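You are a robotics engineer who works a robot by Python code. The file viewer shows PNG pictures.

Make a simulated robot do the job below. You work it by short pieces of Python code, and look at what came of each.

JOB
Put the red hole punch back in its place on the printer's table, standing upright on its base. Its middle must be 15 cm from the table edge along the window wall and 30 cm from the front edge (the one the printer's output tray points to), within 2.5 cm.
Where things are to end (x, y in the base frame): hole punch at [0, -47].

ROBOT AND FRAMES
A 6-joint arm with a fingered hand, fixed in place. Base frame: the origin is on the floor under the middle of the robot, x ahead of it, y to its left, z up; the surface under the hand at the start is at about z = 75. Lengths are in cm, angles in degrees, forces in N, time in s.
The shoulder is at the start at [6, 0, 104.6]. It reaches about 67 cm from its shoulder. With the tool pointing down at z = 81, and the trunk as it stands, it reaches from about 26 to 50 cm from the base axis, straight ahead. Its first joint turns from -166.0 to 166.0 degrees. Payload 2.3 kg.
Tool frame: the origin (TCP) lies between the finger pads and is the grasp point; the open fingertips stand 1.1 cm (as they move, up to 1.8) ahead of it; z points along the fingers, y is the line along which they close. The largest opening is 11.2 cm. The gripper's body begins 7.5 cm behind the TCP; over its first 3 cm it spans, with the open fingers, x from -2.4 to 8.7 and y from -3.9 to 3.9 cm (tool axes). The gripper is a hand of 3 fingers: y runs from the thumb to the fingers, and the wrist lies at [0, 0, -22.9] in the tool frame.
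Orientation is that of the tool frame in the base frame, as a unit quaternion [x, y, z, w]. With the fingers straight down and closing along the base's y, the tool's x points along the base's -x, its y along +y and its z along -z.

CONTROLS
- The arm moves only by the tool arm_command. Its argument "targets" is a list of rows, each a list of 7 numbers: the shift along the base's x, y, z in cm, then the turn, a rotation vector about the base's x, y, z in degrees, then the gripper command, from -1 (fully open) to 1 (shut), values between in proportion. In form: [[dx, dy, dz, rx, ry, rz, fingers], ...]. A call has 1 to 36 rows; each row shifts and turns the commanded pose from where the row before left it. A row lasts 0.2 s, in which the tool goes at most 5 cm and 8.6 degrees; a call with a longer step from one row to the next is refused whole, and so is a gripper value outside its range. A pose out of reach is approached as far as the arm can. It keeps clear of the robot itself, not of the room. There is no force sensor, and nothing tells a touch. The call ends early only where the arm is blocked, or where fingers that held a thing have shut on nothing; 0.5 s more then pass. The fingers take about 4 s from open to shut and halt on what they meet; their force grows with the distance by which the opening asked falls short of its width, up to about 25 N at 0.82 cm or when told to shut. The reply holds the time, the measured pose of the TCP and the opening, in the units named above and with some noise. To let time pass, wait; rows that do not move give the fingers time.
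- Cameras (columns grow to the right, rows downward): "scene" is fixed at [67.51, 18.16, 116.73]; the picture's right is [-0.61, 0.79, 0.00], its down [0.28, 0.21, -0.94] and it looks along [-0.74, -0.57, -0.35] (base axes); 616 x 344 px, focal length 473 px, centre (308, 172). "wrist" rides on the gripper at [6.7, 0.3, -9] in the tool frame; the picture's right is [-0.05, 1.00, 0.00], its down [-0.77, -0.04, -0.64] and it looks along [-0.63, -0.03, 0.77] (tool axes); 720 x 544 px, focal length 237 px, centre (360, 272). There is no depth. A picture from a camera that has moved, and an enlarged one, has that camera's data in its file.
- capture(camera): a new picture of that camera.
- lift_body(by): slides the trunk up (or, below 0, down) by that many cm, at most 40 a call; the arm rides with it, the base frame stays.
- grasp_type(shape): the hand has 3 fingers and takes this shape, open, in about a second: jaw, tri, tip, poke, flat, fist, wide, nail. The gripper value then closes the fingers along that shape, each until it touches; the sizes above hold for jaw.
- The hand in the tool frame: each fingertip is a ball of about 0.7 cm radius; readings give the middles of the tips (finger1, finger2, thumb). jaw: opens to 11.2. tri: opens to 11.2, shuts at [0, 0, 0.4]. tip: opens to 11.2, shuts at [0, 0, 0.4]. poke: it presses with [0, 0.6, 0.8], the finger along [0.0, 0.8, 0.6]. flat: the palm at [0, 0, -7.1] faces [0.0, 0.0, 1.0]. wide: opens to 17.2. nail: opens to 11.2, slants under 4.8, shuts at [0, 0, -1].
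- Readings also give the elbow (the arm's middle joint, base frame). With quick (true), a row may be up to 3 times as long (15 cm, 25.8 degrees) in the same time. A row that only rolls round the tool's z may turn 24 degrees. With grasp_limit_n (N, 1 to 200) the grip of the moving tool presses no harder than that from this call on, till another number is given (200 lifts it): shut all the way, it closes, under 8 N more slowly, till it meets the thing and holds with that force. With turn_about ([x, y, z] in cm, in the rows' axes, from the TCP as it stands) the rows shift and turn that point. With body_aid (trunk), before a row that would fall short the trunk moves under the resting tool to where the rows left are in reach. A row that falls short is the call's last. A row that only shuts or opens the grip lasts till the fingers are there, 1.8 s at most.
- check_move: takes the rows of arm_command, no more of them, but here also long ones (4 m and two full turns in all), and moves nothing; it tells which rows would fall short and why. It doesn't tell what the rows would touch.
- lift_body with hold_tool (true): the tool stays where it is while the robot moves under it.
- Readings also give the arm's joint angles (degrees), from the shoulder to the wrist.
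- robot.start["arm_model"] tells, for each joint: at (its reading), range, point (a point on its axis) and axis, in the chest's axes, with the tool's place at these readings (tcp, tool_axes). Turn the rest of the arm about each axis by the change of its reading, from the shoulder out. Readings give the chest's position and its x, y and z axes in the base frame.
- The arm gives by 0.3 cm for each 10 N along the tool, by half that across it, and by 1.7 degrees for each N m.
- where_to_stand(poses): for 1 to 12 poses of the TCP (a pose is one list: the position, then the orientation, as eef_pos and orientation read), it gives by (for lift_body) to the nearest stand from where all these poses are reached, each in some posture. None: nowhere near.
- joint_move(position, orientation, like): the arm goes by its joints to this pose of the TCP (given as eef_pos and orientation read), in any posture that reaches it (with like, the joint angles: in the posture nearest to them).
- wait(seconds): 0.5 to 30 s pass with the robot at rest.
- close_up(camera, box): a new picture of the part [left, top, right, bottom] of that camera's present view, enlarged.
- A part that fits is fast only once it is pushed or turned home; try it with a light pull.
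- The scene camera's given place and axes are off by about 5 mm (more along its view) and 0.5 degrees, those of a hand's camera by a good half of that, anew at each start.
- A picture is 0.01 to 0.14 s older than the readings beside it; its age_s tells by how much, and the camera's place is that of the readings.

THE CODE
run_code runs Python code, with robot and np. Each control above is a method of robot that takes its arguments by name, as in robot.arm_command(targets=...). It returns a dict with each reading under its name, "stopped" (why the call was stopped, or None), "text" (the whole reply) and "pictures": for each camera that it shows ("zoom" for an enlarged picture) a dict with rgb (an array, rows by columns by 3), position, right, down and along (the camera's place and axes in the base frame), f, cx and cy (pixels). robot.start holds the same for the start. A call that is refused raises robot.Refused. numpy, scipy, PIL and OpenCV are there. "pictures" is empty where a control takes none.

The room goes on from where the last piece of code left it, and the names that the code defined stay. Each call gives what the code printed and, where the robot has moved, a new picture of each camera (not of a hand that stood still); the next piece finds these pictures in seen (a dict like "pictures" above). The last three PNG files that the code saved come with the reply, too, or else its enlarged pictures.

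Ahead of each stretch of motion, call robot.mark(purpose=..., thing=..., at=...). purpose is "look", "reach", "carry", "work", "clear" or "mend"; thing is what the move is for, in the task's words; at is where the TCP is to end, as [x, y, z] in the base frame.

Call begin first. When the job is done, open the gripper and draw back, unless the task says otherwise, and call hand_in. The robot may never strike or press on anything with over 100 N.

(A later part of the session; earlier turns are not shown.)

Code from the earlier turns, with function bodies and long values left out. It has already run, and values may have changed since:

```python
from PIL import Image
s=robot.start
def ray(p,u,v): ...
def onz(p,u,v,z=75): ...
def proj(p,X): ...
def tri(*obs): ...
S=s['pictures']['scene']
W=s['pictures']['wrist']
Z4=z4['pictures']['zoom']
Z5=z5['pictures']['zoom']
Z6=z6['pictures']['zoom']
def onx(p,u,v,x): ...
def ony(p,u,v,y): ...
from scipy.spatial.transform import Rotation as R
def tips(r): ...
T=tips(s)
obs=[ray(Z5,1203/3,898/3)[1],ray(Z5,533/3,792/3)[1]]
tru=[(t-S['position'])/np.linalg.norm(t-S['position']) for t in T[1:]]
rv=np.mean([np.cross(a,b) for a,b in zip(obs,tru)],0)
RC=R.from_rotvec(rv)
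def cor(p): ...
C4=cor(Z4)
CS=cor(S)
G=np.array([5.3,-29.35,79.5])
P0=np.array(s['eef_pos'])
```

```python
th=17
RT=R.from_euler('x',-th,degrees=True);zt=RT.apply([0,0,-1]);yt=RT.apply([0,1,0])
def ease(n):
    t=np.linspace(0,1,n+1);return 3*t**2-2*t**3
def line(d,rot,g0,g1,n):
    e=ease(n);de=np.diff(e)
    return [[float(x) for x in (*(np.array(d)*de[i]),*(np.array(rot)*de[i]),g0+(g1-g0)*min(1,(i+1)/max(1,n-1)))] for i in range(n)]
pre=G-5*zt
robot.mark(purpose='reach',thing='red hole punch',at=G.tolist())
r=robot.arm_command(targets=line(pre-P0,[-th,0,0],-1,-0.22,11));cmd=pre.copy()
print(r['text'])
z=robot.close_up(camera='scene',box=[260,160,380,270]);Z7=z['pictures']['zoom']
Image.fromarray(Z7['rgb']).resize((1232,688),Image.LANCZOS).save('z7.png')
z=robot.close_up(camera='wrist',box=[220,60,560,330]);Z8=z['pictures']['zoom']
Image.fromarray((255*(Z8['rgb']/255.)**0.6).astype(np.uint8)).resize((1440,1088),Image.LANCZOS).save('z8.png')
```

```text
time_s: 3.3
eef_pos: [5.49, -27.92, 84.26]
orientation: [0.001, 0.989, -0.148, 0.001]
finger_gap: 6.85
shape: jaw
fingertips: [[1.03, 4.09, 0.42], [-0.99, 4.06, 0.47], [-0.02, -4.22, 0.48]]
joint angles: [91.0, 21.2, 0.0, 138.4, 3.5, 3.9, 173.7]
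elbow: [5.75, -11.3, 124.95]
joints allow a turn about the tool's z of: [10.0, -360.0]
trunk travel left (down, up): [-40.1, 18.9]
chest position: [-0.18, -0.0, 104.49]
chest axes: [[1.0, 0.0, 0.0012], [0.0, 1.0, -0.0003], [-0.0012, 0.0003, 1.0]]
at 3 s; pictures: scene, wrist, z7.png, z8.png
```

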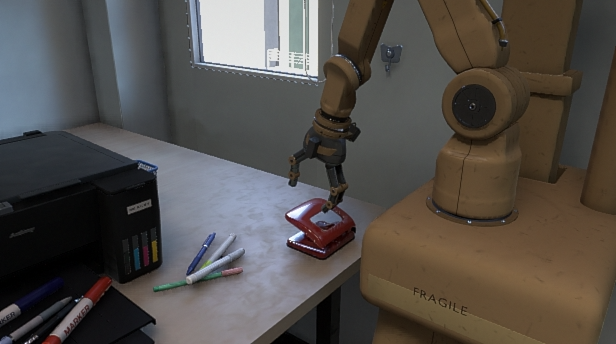

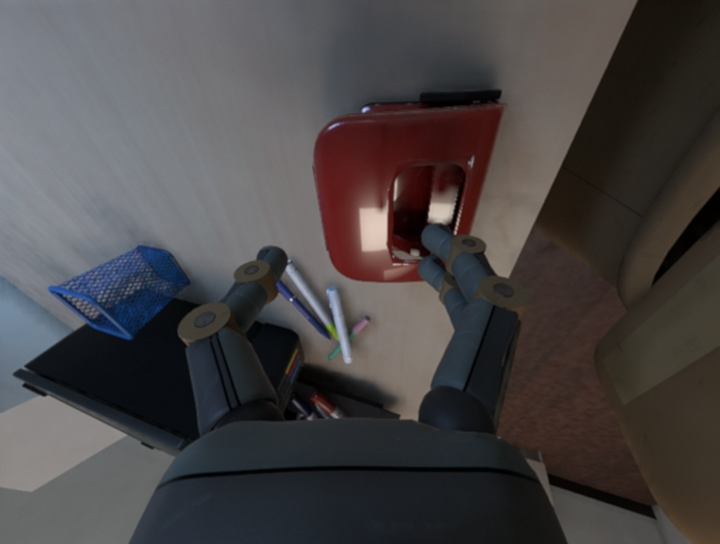

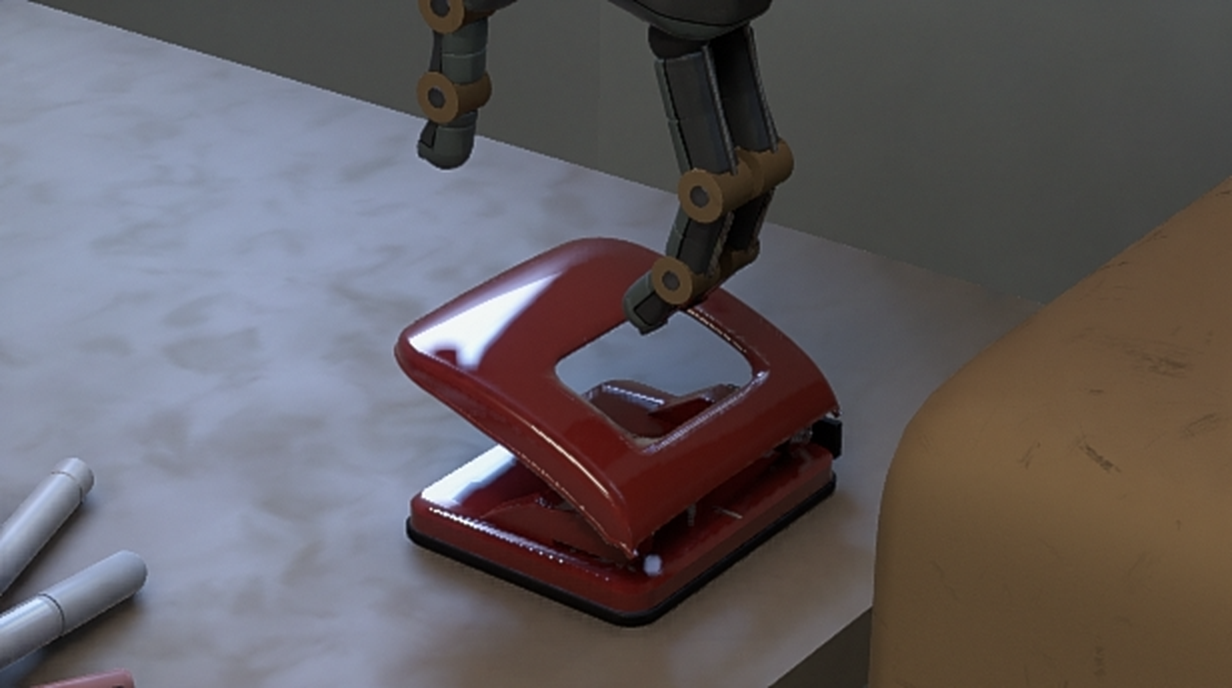

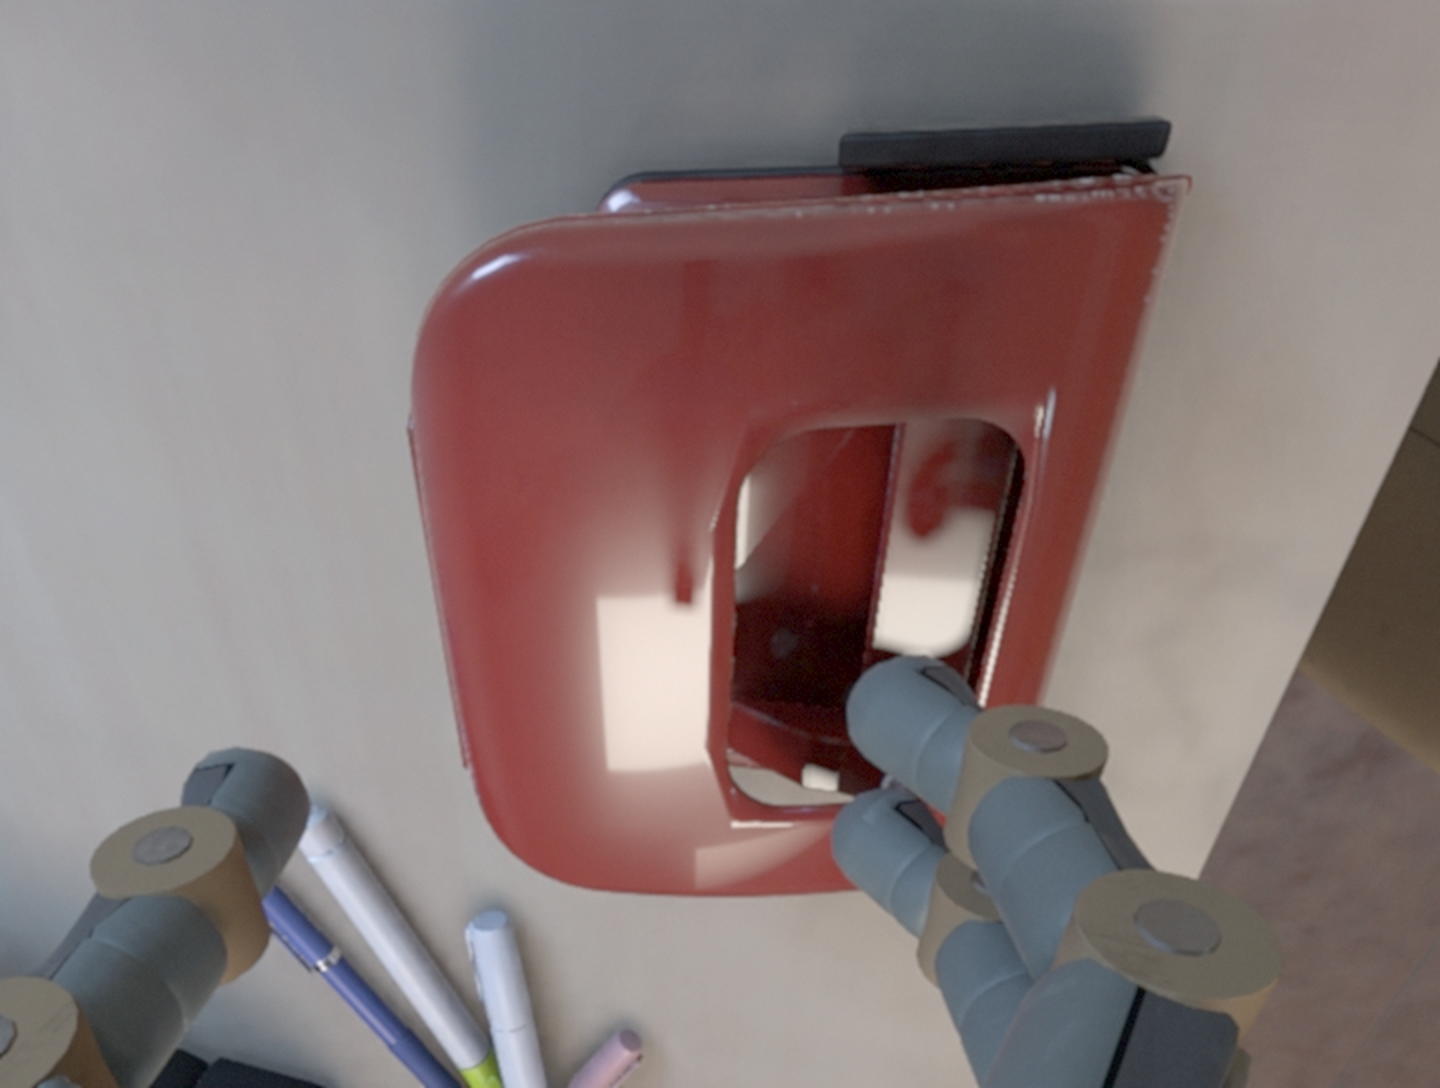

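```python
Rr=R.from_quat(r['orientation']);Pr=np.array(r['eef_pos'])
tl=lambda X:Rr.inv().apply(np.array(X)-Pr)
print('tips proj',[proj(Z8,t)*2 for t in tips(r)],[proj(cor(Z7),t)*2 for t in tips(r)],[proj(Z7,t)*2 for t in tips(r)])
for n,a,b in [('hinge far',(1190,182),(1080,122)),('guide',(843,138),(737,82))]:
    X,e=tri((Z8,a[0]/2,a[1]/2),(Z6,b[0]/2,b[1]/2));print(n,X,e,tl(X))
for n,a,b in [('hinge far',(1190,182),(1446,480)),('win far top',(765,452),(1010,227)),('win near top',(737,790),(768,385)),('win far low',(1012,435),(1234,370))]:
    X,e=tri((Z8,a[0]/2,a[1]/2),(C4,b[0]/3,b[1]/3));print(n,X,e,tl(X))
def xline(a,b):
    o1,d1=ray(*a);o2,d2=ray(*b);t=np.linalg.solve(np.c_[d1[1:],-d2[1:]],(o2-o1)[1:]);return o1+t[0]*d1
for n,u,v,zz in [('tip edge',437,600,80.2),('win top',735,620,79.9),('win low',1003,580,78.9),('win far',880,425,79.5),('win near',790,806,79.5),('plate edge',880,560,76.7)]:
    X=onz(Z8,u/2,v/2,zz);print(n,X,tl(X))
for n,u,v,x in [('f k2',1038,736,Pr[0]-1.85),('f k1',1178,928,Pr[0]-1.9),('t k2',162,845,Pr[0]-0.85)]:
    print(n,tl(onx(Z8,u/2,v/2,x)))
```

```text
tips proj [array([969.61, 697.57]), array([934.31, 835.62]), array([266.24, 798.39])] [array([689.  , 272.97]), array([646.18, 297.69]), array([443.73, 141.55])] [array([713.57, 261.36]), array([670.68, 285.97]), array([468.5 , 129.49])]
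hinge far [  0.87 -21.32  70.88] [0.06, 0.06] [ 4.66 10.22 10.85]
guide [ -0.47 -26.52  77.85] [0.11, 0.11] [5.98 3.2  5.71]
hinge far [  0.04 -22.09  77.08] [0.39, 0.39] [5.48 7.66 5.15]
win far top [  2.54 -26.74  80.22] [0.23, 0.23] [2.96 2.3  3.51]
win near top [  7.7  -26.74  80.21] [0.38, 0.38] [-2.2   2.32  3.53]
win far low [  2.46 -23.67  79.13] [0.38, 0.38] [3.05 5.56 3.66]
tip edge [  5.09 -31.94  80.2 ] [ 0.4  -2.65  5.06]
win top [  5.14 -27.29  79.9 ] [0.36 1.88 3.98]
win low [  4.67 -23.68  78.9 ] [0.84 5.62 3.88]
win far [  2.49 -25.61  79.5 ] [3.01 3.59 3.87]
win near [  8.65 -26.28  79.5 ] [-3.15  2.97  4.08]
plate edge [  5.41 -25.44  76.7 ] [0.11 4.58 6.5 ]
f k2 [ 1.86  3.92 -1.67]
f k1 [ 1.9   3.98 -4.21]
t k2 [ 0.84 -4.52 -1.47]
at 3 s; pictures: none, as the robot has not moved
```

```python
from PIL import ImageDraw
def overlay(p,sets,name,k=2):
    im=Image.fromarray((255*(p['rgb']/255.)**0.6).astype(np.uint8));im=im.resize((im.width*k,im.height*k),Image.LANCZOS);d=ImageDraw.Draw(im)
    for pts,c in sets:
        for X in pts:
            u,v=proj(p,X)*k;rad=0.72*p['f']*k/((X-p['position'])@p['along']);d.ellipse([u-rad,v-rad,u+rad,v+rad],outline=c)
    im.save(name)
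c=robot.capture(camera='wrist');print(c['text']);W2=c['pictures']['wrist']
print({k:v for k,v in Z8.items() if k!='rgb'});print({k:v for k,v in W2.items() if k!='rgb'})
overlay(W,[(tips(s),'yellow')],'o0.png')
overlay(W2,[(tips(r),'yellow'),(tips(r)+3.3*zt,'lime')],'o1.png')
overlay(cor(Z7),[(tips(r),'yellow'),(tips(r)+3.3*zt,'lime'),(tips(r)+4.7*zt,'cyan')],'o2.png')
```

```text
taken
{'position': array([ -1.21, -25.09,  92.78]), 'right': array([ 0.05,  0.95, -0.29]), 'down': array([0.77, 0.15, 0.62]), 'along': array([ 0.64, -0.26, -0.73]), 'f': 477.1, 'cx': 299.6, 'cy': 427.1, 'age_s': 0.044}
{'position': array([ -1.21, -25.09,  92.78]), 'right': array([ 0.05,  0.95, -0.29]), 'down': array([0.77, 0.15, 0.62]), 'along': array([ 0.64, -0.26, -0.73]), 'f': 236.8, 'cx': 360.0, 'cy': 272.0, 'age_s': 0.044}
at 3 s; pictures: o0.png, o1.png, o2.png
```

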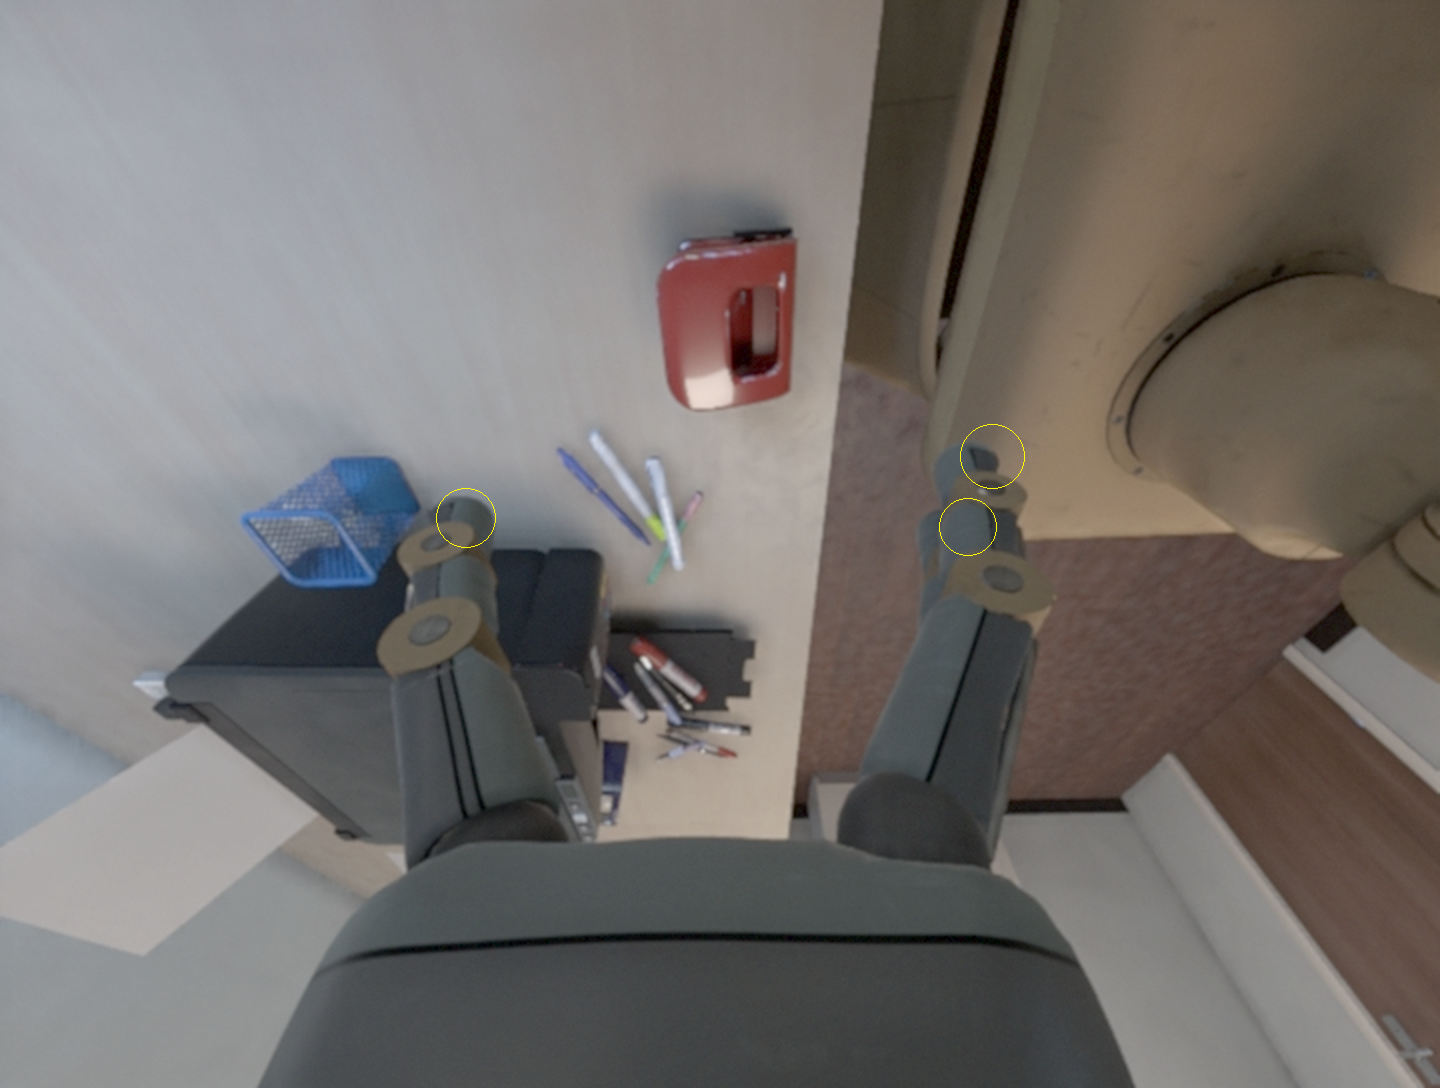

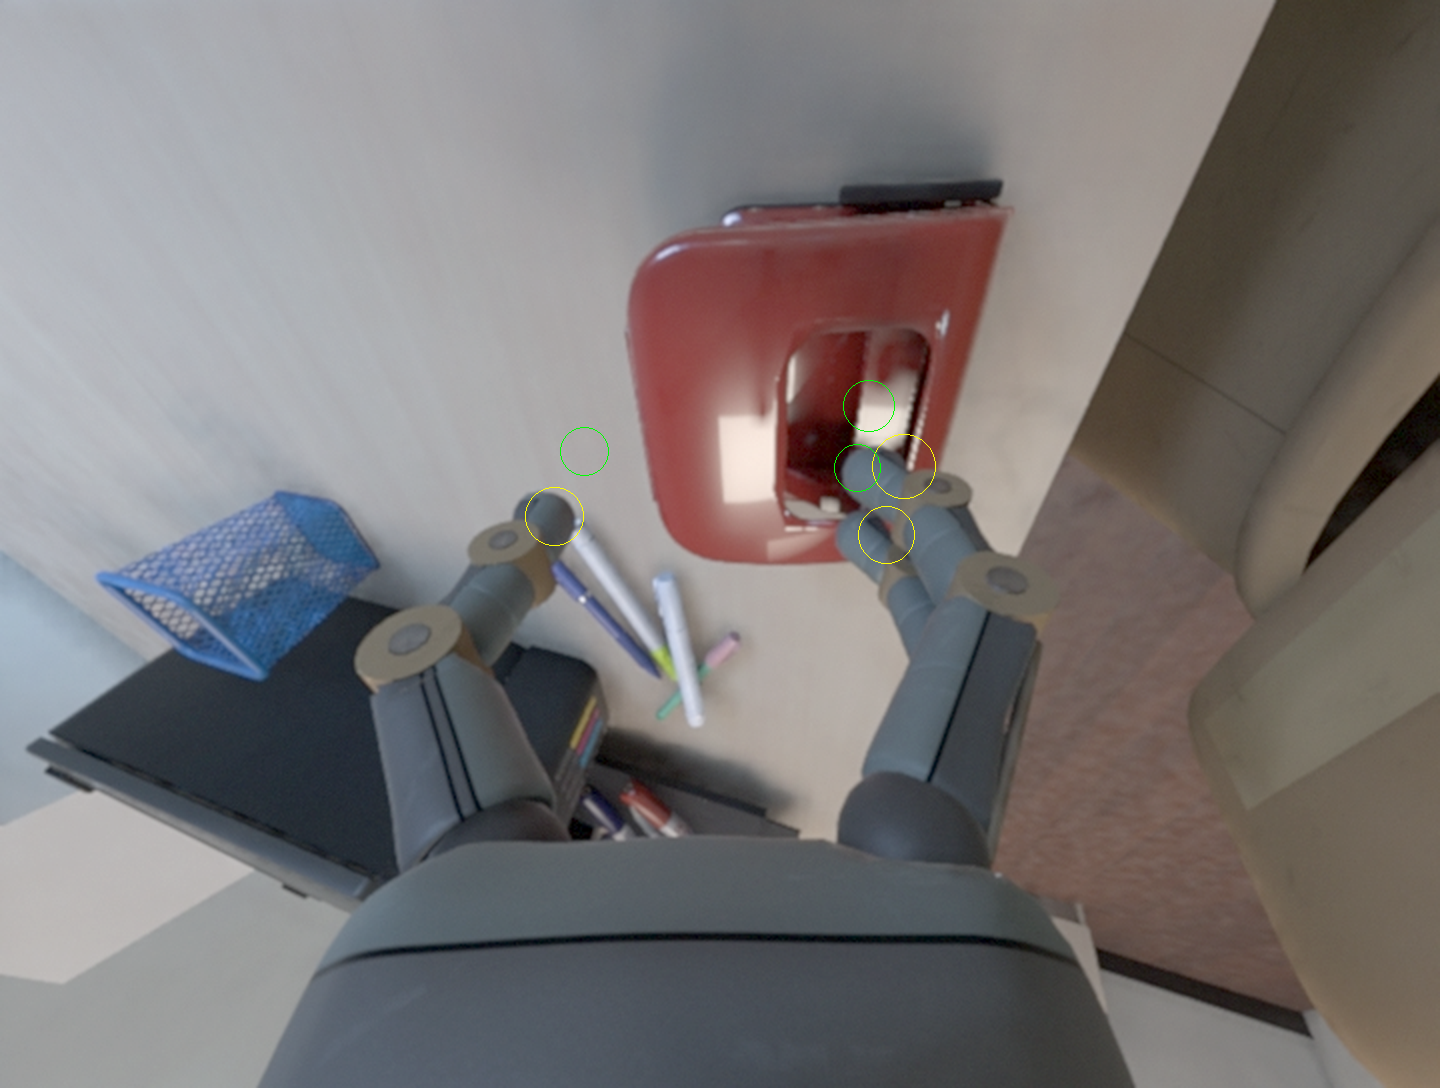

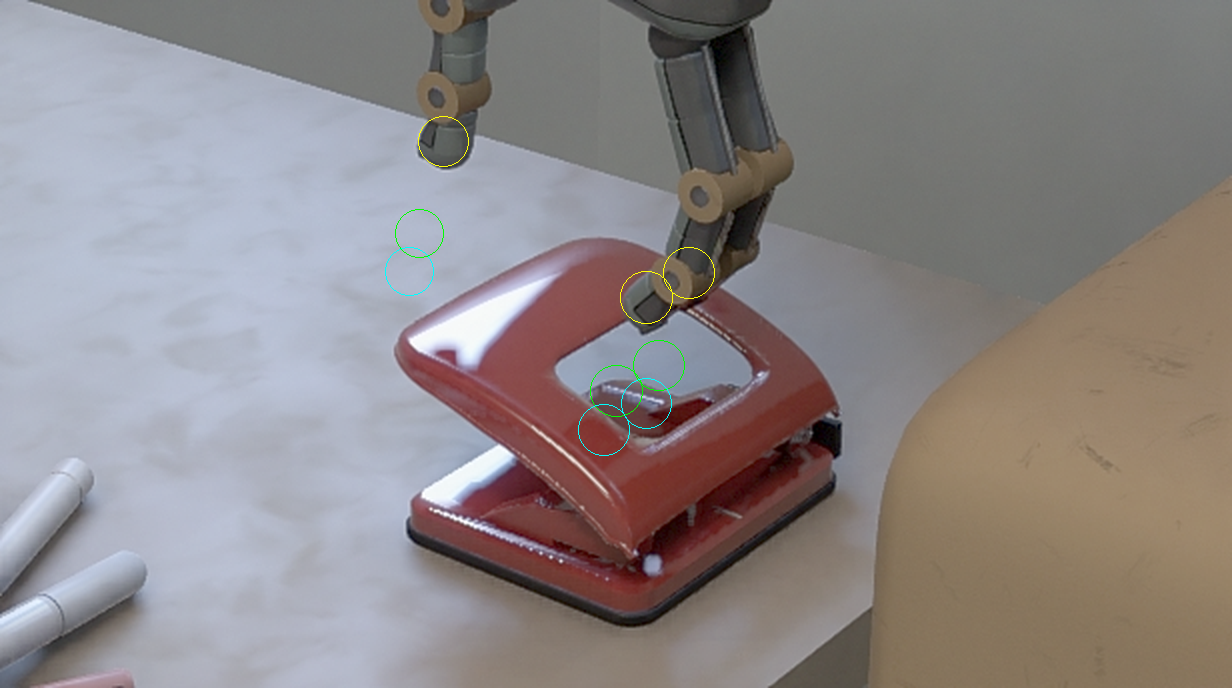

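```python
def rows_from(steps,g): return [[float(x) for x in (*d,0,0,0,g)] for d in steps]
def ok(r):
    e=np.array(r['eef_pos'])-cmd;ft=np.array(r['fingertips'])
    print(r['eef_pos'],e,r['orientation'],r['fingertips'],r['stopped'])
    return r['stopped'] is None and abs(e@zt)<0.2 and abs(ft[0,1]-4.08)<0.25 and abs(ft[1,1]-4.08)<0.25 and abs(ft[2,1]+4.22)<0.25
def shots(box=[260,160,380,270]):
    global ZA,ZB
    ZA=robot.close_up(camera='scene',box=box)['pictures']['zoom']
    Image.fromarray((255*(ZA['rgb']/255.)**0.75).astype(np.uint8)).resize((1232,688),Image.LANCZOS).save('za.png')
    ZB=robot.close_up(camera='wrist',box=[220,60,600,360])['pictures']['zoom']
    Image.fromarray((255*(ZB['rgb']/255.)**0.6).astype(np.uint8)).save('zb.png')
robot.mark(purpose='reach',thing='red hole punch',at=G.tolist())
r=robot.arm_command(targets=rows_from([a*zt for a in (0.8,1.1,1.0,0.7)],-0.22));cmd=cmd+3.6*zt
if ok(r):
    r=robot.arm_command(targets=rows_from([a*zt for a in (0.6,0.5,0.3)],-0.22));cmd=cmd+1.4*zt
    if ok(r):
        r=robot.arm_command(targets=[[0,0,0,0,0,0,1]],grasp_limit_n=22)
print(r['text']);shots()
```

```text
[5.56, -29.05, 80.86] [ 0.26 -0.11  0.02] [0.002, 0.989, -0.146, -0.004] [[1.03, 4.09, 0.42], [-0.99, 4.06, 0.47], [-0.02, -4.22, 0.48]] None
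[5.69, -29.45, 79.65] [ 0.39 -0.1   0.15] [0.0, 0.989, -0.148, -0.007] [[1.03, 4.09, 0.42], [-0.99, 4.06, 0.47], [-0.02, -4.22, 0.48]] None
time_s: 9.0
eef_pos: [5.68, -29.5, 79.38]
orientation: [0.002, 0.989, -0.151, -0.008]
finger_gap: 1.41
shape: jaw
fingertips: [[1.06, 0.31, -0.04], [-1.07, 0.24, -0.15], [-0.06, -0.99, 0.08]]
joint angles: [89.8, 35.7, 0.0, 133.4, 10.6, -7.4, 173.4]
elbow: [6.04, -15.94, 121.78]
joints allow a turn about the tool's z of: [0.0, -360.0]
trunk travel left (down, up): [-40.1, 18.9]
chest position: [-0.18, -0.04, 104.48]
chest axes: [[1.0, 0.0, 0.0012], [0.0, 1.0, 0.0], [-0.0012, 0.0, 1.0]]
at 9 s; pictures: scene, wrist, za.png, zb.png
```

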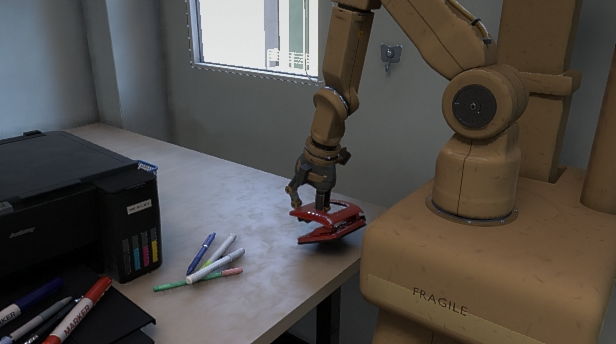

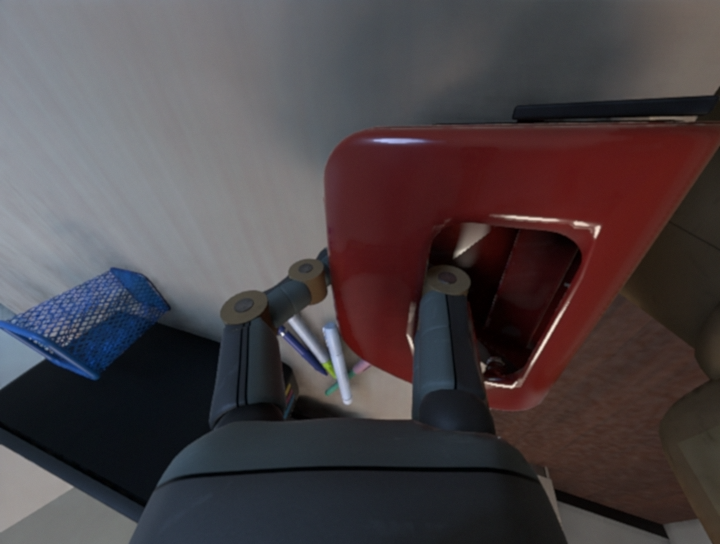

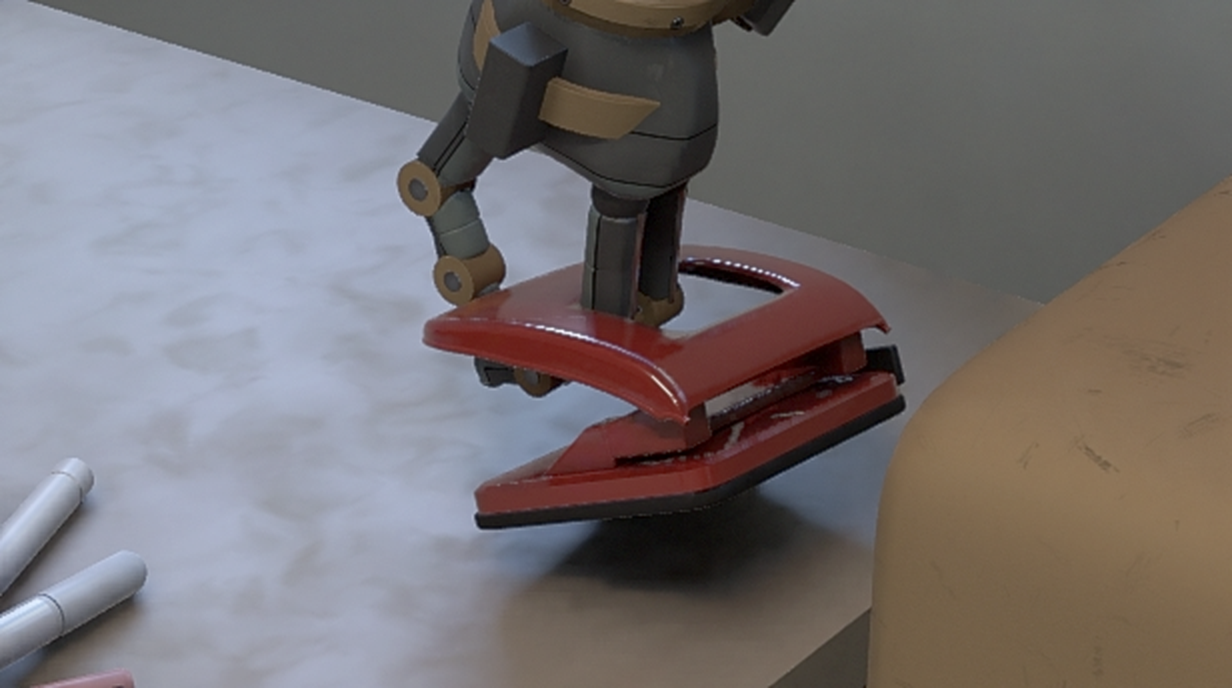

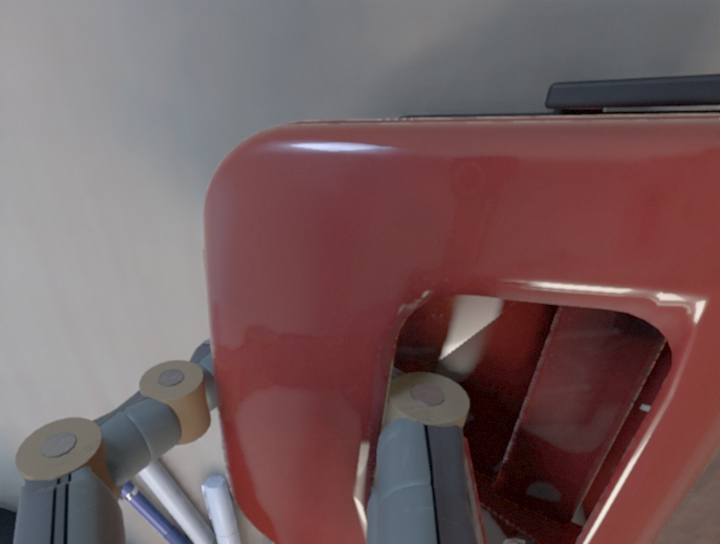

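```python
rg=r
Z9=robot.close_up(camera='scene',box=[282,180,372,255])['pictures']['zoom'];C9=cor(Z9)
Image.fromarray((255*(Z9['rgb']/255.)**0.6).astype(np.uint8)).resize((1848,1032),Image.LANCZOS).save('z9.png')
W3=robot.capture(camera='wrist')['pictures']['wrist']
overlay(W3,[(tips(r),'yellow')],'o1.png')
print(tips(r),[proj(C9,t)*3 for t in tips(r)])
```

```text
[[  4.62 -29.19  79.34]
 [  6.75 -29.23  79.44]
 [  5.74 -30.47  79.6 ]] [array([664.24, 462.16]), array([563.44, 510.54]), array([536.89, 448.34])]
at 9 s; pictures: z9.png, o1.png
```

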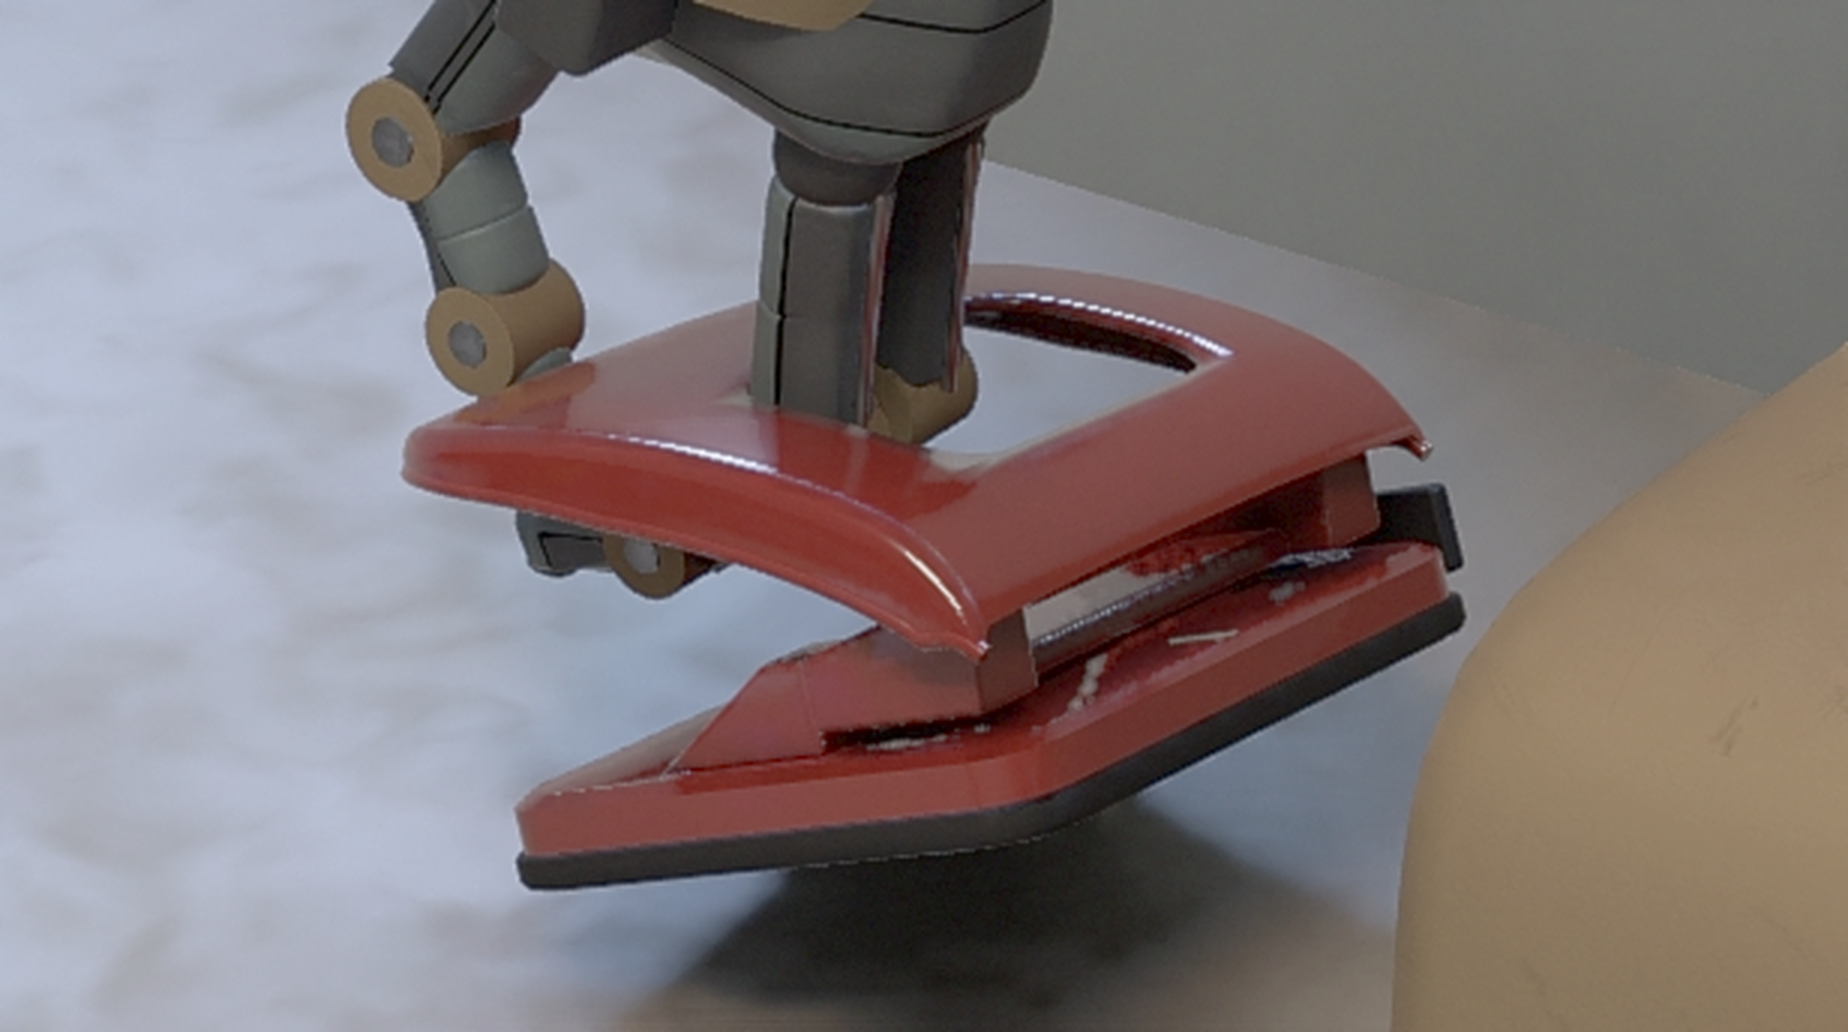

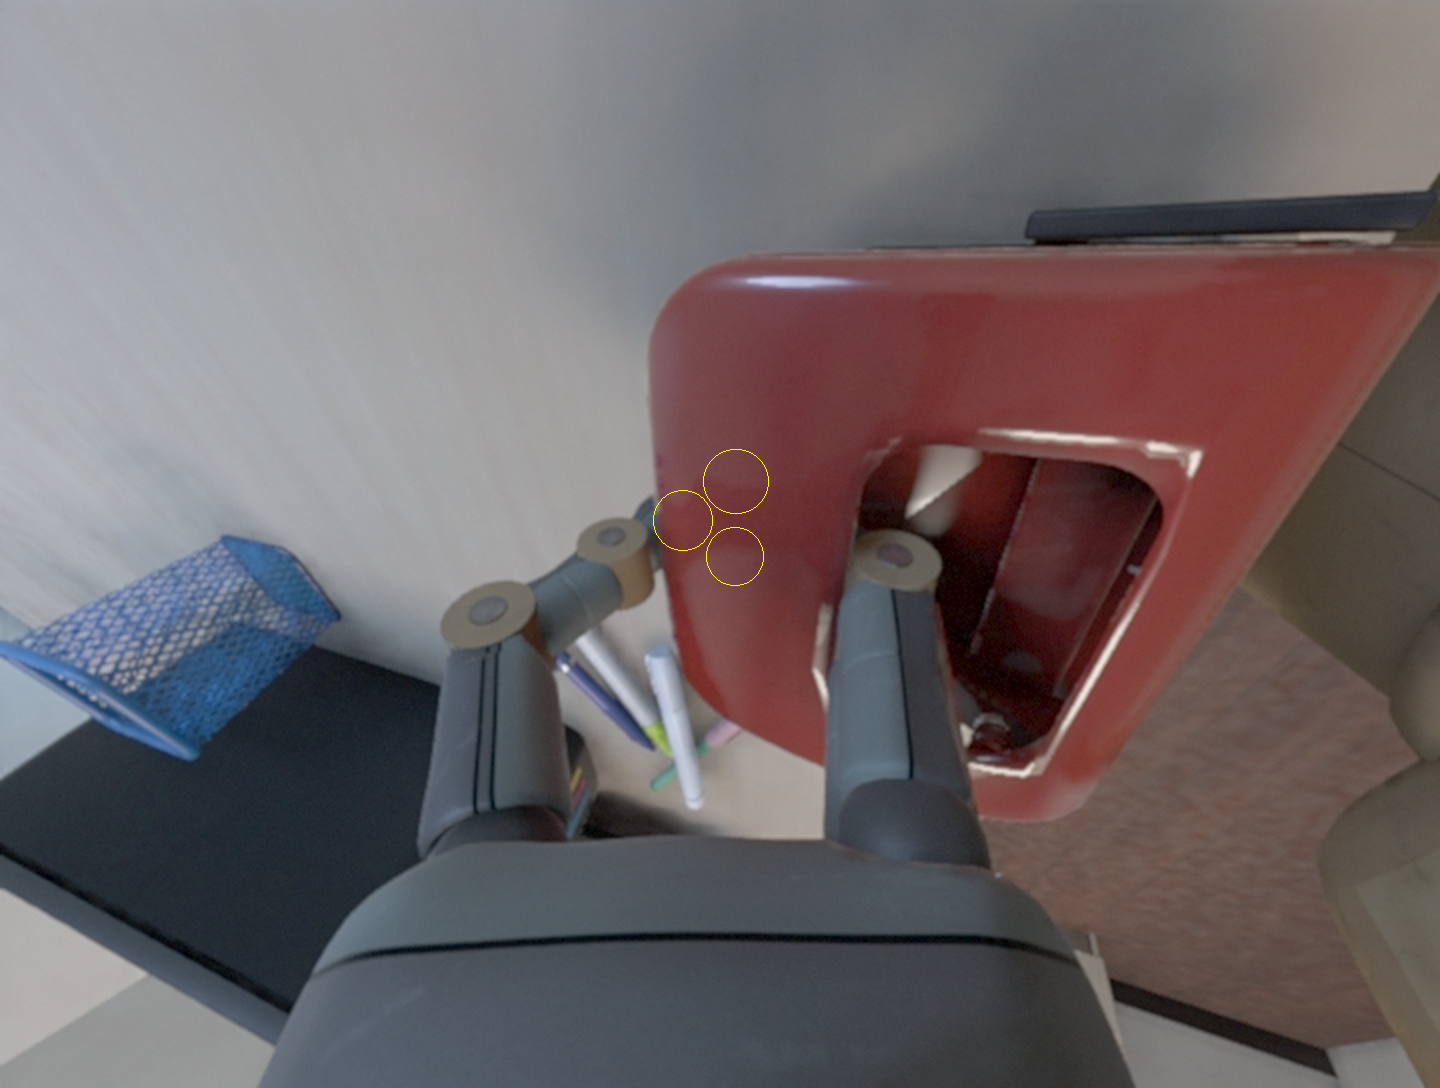

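```python
from scipy.optimize import least_squares
M={'hn':onx(C4,957/3,820/3,10.35),'hf':onx(C4,1446/3,480/3,0.0),'gt':onx(C4,1447/3,500/3,-0.55),'gb':onx(C4,1447/3,580/3,-0.55),
'slot':onx(C4,758/3,780/3,9.6),'br':onx(C4,590/3,724/3,9.6),'b1':onz(C4,435/3,797/3),'b2':onz(C4,900/3,984/3),'b3':onz(C4,1425/3,675/3),'lt':onx(C4,380/3,335/3,9.2)}
for k,v in M.items():print(k,v)
C0=np.array([5.25,-25.7,75.])
def fit(p,ob,x0,xprior):
    def res(q):
        Rq=R.from_rotvec(q[:3]);o=[proj(p,Rq.apply(M[k]-C0)+q[3:])*3-np.array(v) for k,v in ob.items()]
        grip=Rq.apply(np.array([5.25,-28,80])-C0)+q[3:]
        return np.r_[np.ravel(o),(grip[0]-xprior)*20]
    f=least_squares(res,x0);print('rot',np.degrees(f.x[:3]),'base centre',f.x[3:],'res',f.fun.round(0));return f.x
ob={'hn':(985,652),'hf':(1429,447),'gt':(1443,485),'gb':(1463,564),'slot':(820,735),'br':(663,775),'b1':(540,890),'b2':(985,848),'b3':(1458,630),'lt':(402,470)}
q=fit(C9,ob,np.r_[0.4,0,0,C0],5.25)
Rq=R.from_rotvec(q[:3])
corn=np.array([[a,b,0] for a in(-5.3,5.3) for b in(-4.2,4.2)])
print(Rq.apply(corn)+q[3:])
Pg=np.array(rg['eef_pos']);Rg=R.from_quat(rg['orientation'])
print('TCP in punch frame',Rq.inv().apply(Pg-q[3:]))
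for y in (0,1,2,3,4,-4): print(y,Rq.inv().apply(Pg+Rg.apply([0,y,0.4])-q[3:]))
for n,u,v,x in [('f k2',642,552,7.6),('t k1',391,142,6.7),('t k2',466,343,6.6),('f base',835,160,6.8)]:
    X=onx(C9,u/3,v/3,x);print(n,Rg.inv().apply(X-Pg),Rq.inv().apply(X-q[3:]))
print('plate edge',[Rq.inv().apply(onx(C9,1045/3,640/3,x)-q[3:]) for x in (7,7.5,8)])
```

```text
hn [ 10.35 -21.69  77.16]
hf [  0.   -21.67  77.22]
gt [ -0.55 -21.97  76.63]
gb [ -0.55 -21.92  75.53]
slot [  9.6  -25.03  76.2 ]
br [  9.6  -27.5   76.11]
b1 [ 10.53 -29.12  75.  ]
b2 [ 10.65 -22.24  75.  ]
b3 [  0.86 -21.34  75.  ]
lt [  9.2  -30.97  80.01]
rot [21.66 -6.84  1.71] base centre [  5.97 -22.88  77.67] res [  4.   4.   1.   1.  -1.  -0.   1.   1.   0.   7.   2. -10.  -0.  -8.
  -5.  -3.  -1.  -2.   1.  11.   6.]
[[  0.92 -26.82  75.49]
 [  0.49 -19.01  78.57]
 [ 11.44 -26.74  76.78]
 [ 11.01 -18.94  79.86]]
TCP in punch frame [-0.12 -5.51  4.06]
0 [-0.17 -5.76  3.75]
1 [-0.2  -4.99  3.12]
2 [-0.23 -4.21  2.49]
3 [-0.26 -3.43  1.86]
4 [-0.29 -2.65  1.24]
-4 [-0.06 -8.87  6.26]
f k2 [-1.9   2.   -1.03] [ 1.84 -3.43  3.36]
t k1 [-0.97 -3.84 -3.57] [ 1.43 -6.33  9.09]
t k2 [-0.9  -1.97 -1.42] [ 1.02 -6.21  6.27]
f base [-1.    2.56 -7.26] [1.77 0.96 7.9 ]
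plate edge [array([1.32, 2.1 , 1.54]), array([1.86, 2.49, 1.64]), array([2.39, 2.88, 1.75])]
at 9 s; pictures: none, as the robot has not moved
```

```python
# wrist cross-check
for nm,a,b in [('guide',(843,138),(1032,213)),('guide2',(1169,122),(1433,193))]:
    X=onz(Z8,a[0]/2,a[1]/2,76.6);print(nm,X,proj(W3,Rq.apply(X-C0)+q[3:])*2,b)
relp=Rq.inv().apply(Pg-q[3:]);relR=Rq.inv()*Rg
goal=np.array([0.1,-46.5,76.3])
n=14;t=np.linspace(0,1,n+1);e=ease(n)
er=np.clip((t-0.1)/0.85,0,1);er=3*er**2-2*er**3
poses=[]
for i in range(n+1):
    c=q[3:]+(goal-q[3:])*e[i]+np.array([0,0,3.2*np.sin(np.pi*t[i])])
    Ri=R.from_rotvec(q[:3]*(1-er[i]))
    poses.append((c+Ri.apply(relp),Ri*relR))
    print(i,poses[-1][0],round((Ri.apply(corn)+c)[:,2].min(),2))
def torows(poses,gs):
    return [[float(x) for x in (*(b[0]-a[0]),*np.degrees((b[1]*a[1].inv()).as_rotvec()),g)] for a,b,g in zip(poses,poses[1:],gs)]
rows=torows(poses,[1]*n)
print(robot.check_move(targets=rows+[[0,0,-1.4,0,0,0,1],[0.1,1.6,0.6,15,-4,0,0],[0,2.4,5.5,0,0,0,0],[0,2,8,0,0,0,0]])['text'])
```

```text
guide [ -0.3  -26.69  76.6 ] [1036.77  246.34] (1032, 213)
guide2 [ -0.32 -22.76  76.6 ] [1426.8   238.33] (1433, 193)
0 [  5.68 -29.5   79.38] 75.49
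1 [  5.59 -29.84  80.07] 76.18
2 [  5.36 -30.8   80.71] 76.82
3 [  4.99 -32.26  81.34] 77.42
4 [  4.52 -34.1   81.92] 77.98
5 [  3.98 -36.22  82.41] 78.44
6 [  3.39 -38.53  82.79] 78.78
7 [  2.78 -40.92  83.02] 78.98
8 [  2.18 -43.29  83.09] 79.03
9 [  1.61 -45.55  82.99] 78.92
10 [  1.09 -47.6   82.73] 78.66
11 [  0.64 -49.37  82.31] 78.24
12 [  0.29 -50.75  81.75] 77.69
13 [  0.06 -51.67  81.08] 77.03
14 [ -0.02 -52.01  80.36] 76.3
would fall short: row 9, 10, 11, 12, 13, 14, 15 (row 9: joint 6 at its end (1 is at the shoulder); short by 2.3 cm and 3.0 degrees; another posture of the arm reaches the last pose; with body_aid the robot looks for a place from which the rows are in reach)
fingertips at the last pose, as now bent (base frame): [[-1.1, -45.6, 93.1], [0.9, -45.6, 93.1], [-0.1, -46.9, 93.5]]
at 9 s; pictures: scene, wrist
```

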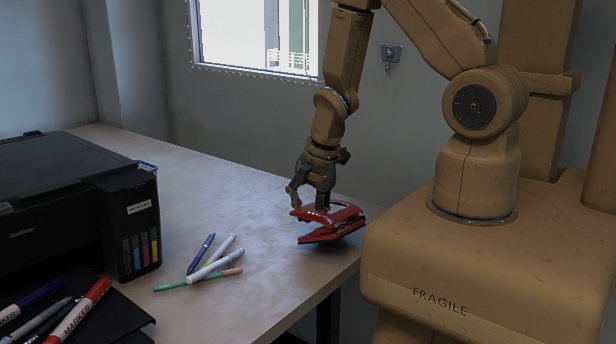

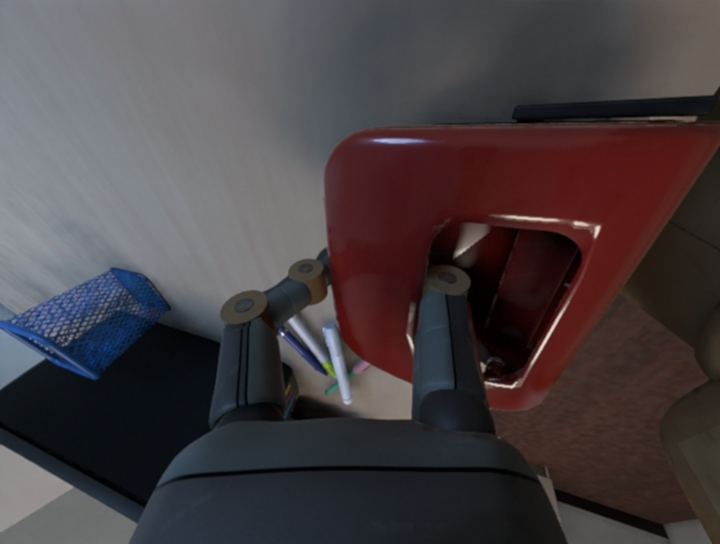

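```python
MW={'g1':onz(Z8,843/2,138/2,76.6),'g2':onz(Z8,1169/2,122/2,76.6),'wl':onz(Z8,1012/2,435/2,79.0),'wt':onz(Z8,765/2,452/2,80.0),'lc':onz(Z8,462/2,265/2,80.1)}
obw={'g1':(1032,213),'g2':(1433,193),'wl':(1155,487),'wt':(880,465),'lc':(680,288)}
def fit2(p,ob,pw,obw,x0):
    def res(q):
        Rq=R.from_rotvec(q[:3]);o=[proj(p,Rq.apply(M[k]-C0)+q[3:])*3-np.array(v) for k,v in ob.items()]
        o2=[0.7*(proj(pw,Rq.apply(MW[k]-C0)+q[3:])*2-np.array(v)) for k,v in obw.items()]
        return np.r_[np.ravel(o),np.ravel(o2)]
    f=least_squares(res,x0);print('rot',np.degrees(f.x[:3]),'base centre',f.x[3:],'res',f.fun.round(0));return f.x
q=fit2(C9,ob,W3,obw,q);Rq=R.from_rotvec(q[:3]);print(Rq.apply(corn)+q[3:])
relp=Rq.inv().apply(Pg-q[3:]);relR=Rq.inv()*Rg;print(relp,relR.apply([0,0,1]))
def plan(yaw):
    Rf=R.from_euler('z',yaw,degrees=True);dv=(Rf*Rq.inv()).as_rotvec();poses=[]
    for i in range(n+1):
        c=q[3:]+(goal-q[3:])*e[i]+np.array([0,0,3.2*np.sin(np.pi*t[i])])
        Ri=R.from_rotvec(dv*er[i])*Rq
        poses.append((c+Ri.apply(relp),Ri*relR))
    return poses
for yaw in (0,5,10,15,20):
    rows=torows(plan(yaw),[1]*n)
    print(yaw,robot.check_move(targets=rows+[[0,0,-1.4,0,0,0,1],[0.1,1.6,0.6,15,-2,0,0],[0,2.4,5.5,0,0,0,0],[0,2,8,0,0,0,0]])['text'].split('\n')[0])
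```

```text
rot [21.49 -6.44  1.32] base centre [  5.59 -23.11  77.48] res [  3.   6.   1.  -1.  -1.  -3.   1.  -1.   1.   7.   4. -11.   3. -11.
  -7.  -3.  -2.  -4.   6.  10.  -1.   3.  -9.   5.  -3.  -0.   9.  -5.
   6.  -0.]
[[  0.5  -27.02  75.34]
 [  0.14 -19.21  78.4 ]
 [ 11.03 -27.    76.55]
 [ 10.67 -19.19  79.61]]
[ 0.3  -5.26  4.1 ] [-0.13 -0.62 -0.77]
0 would fall short: row 9, 10, 11, 12, 13, 14, 15, 16 (row 9: joint 6 at its end (1 is at the shoulder); short by 1.2 cm and 2.0 degrees; another posture of the arm reaches the last pose; with body_aid the robot looks for a place from which the rows are in reach)
5 would fall short: row 15, 16, 17, 18 (row 15: the arm can't take that pose from this posture; short by 0.5 cm and 0.0 degrees; another posture of the arm reaches the last pose; with body_aid the robot looks for a place from which the rows are in reach)
10 would fall short: row 16, 17 (row 16: the arm can't take that pose from this posture; short by 1.7 cm and 15.0 degrees; another posture of the arm reaches the last pose; with body_aid the robot looks for a place from which the rows are in reach)
15 would fall short: row 3, 16 (row 3: joint 6 at its end (1 is at the shoulder); short by 1.2 cm and 1.0 degrees; another posture of the arm reaches the last pose; with body_aid the robot looks for a place from which the rows are in reach)
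20 would fall short: row 3 (row 3: joint 6 at its end (1 is at the shoulder); short by 1.2 cm and 1.0 degrees; another posture of the arm reaches the last pose; with body_aid the robot looks for a place from which the rows are in reach)
at 9 s; pictures: scene, wrist
```

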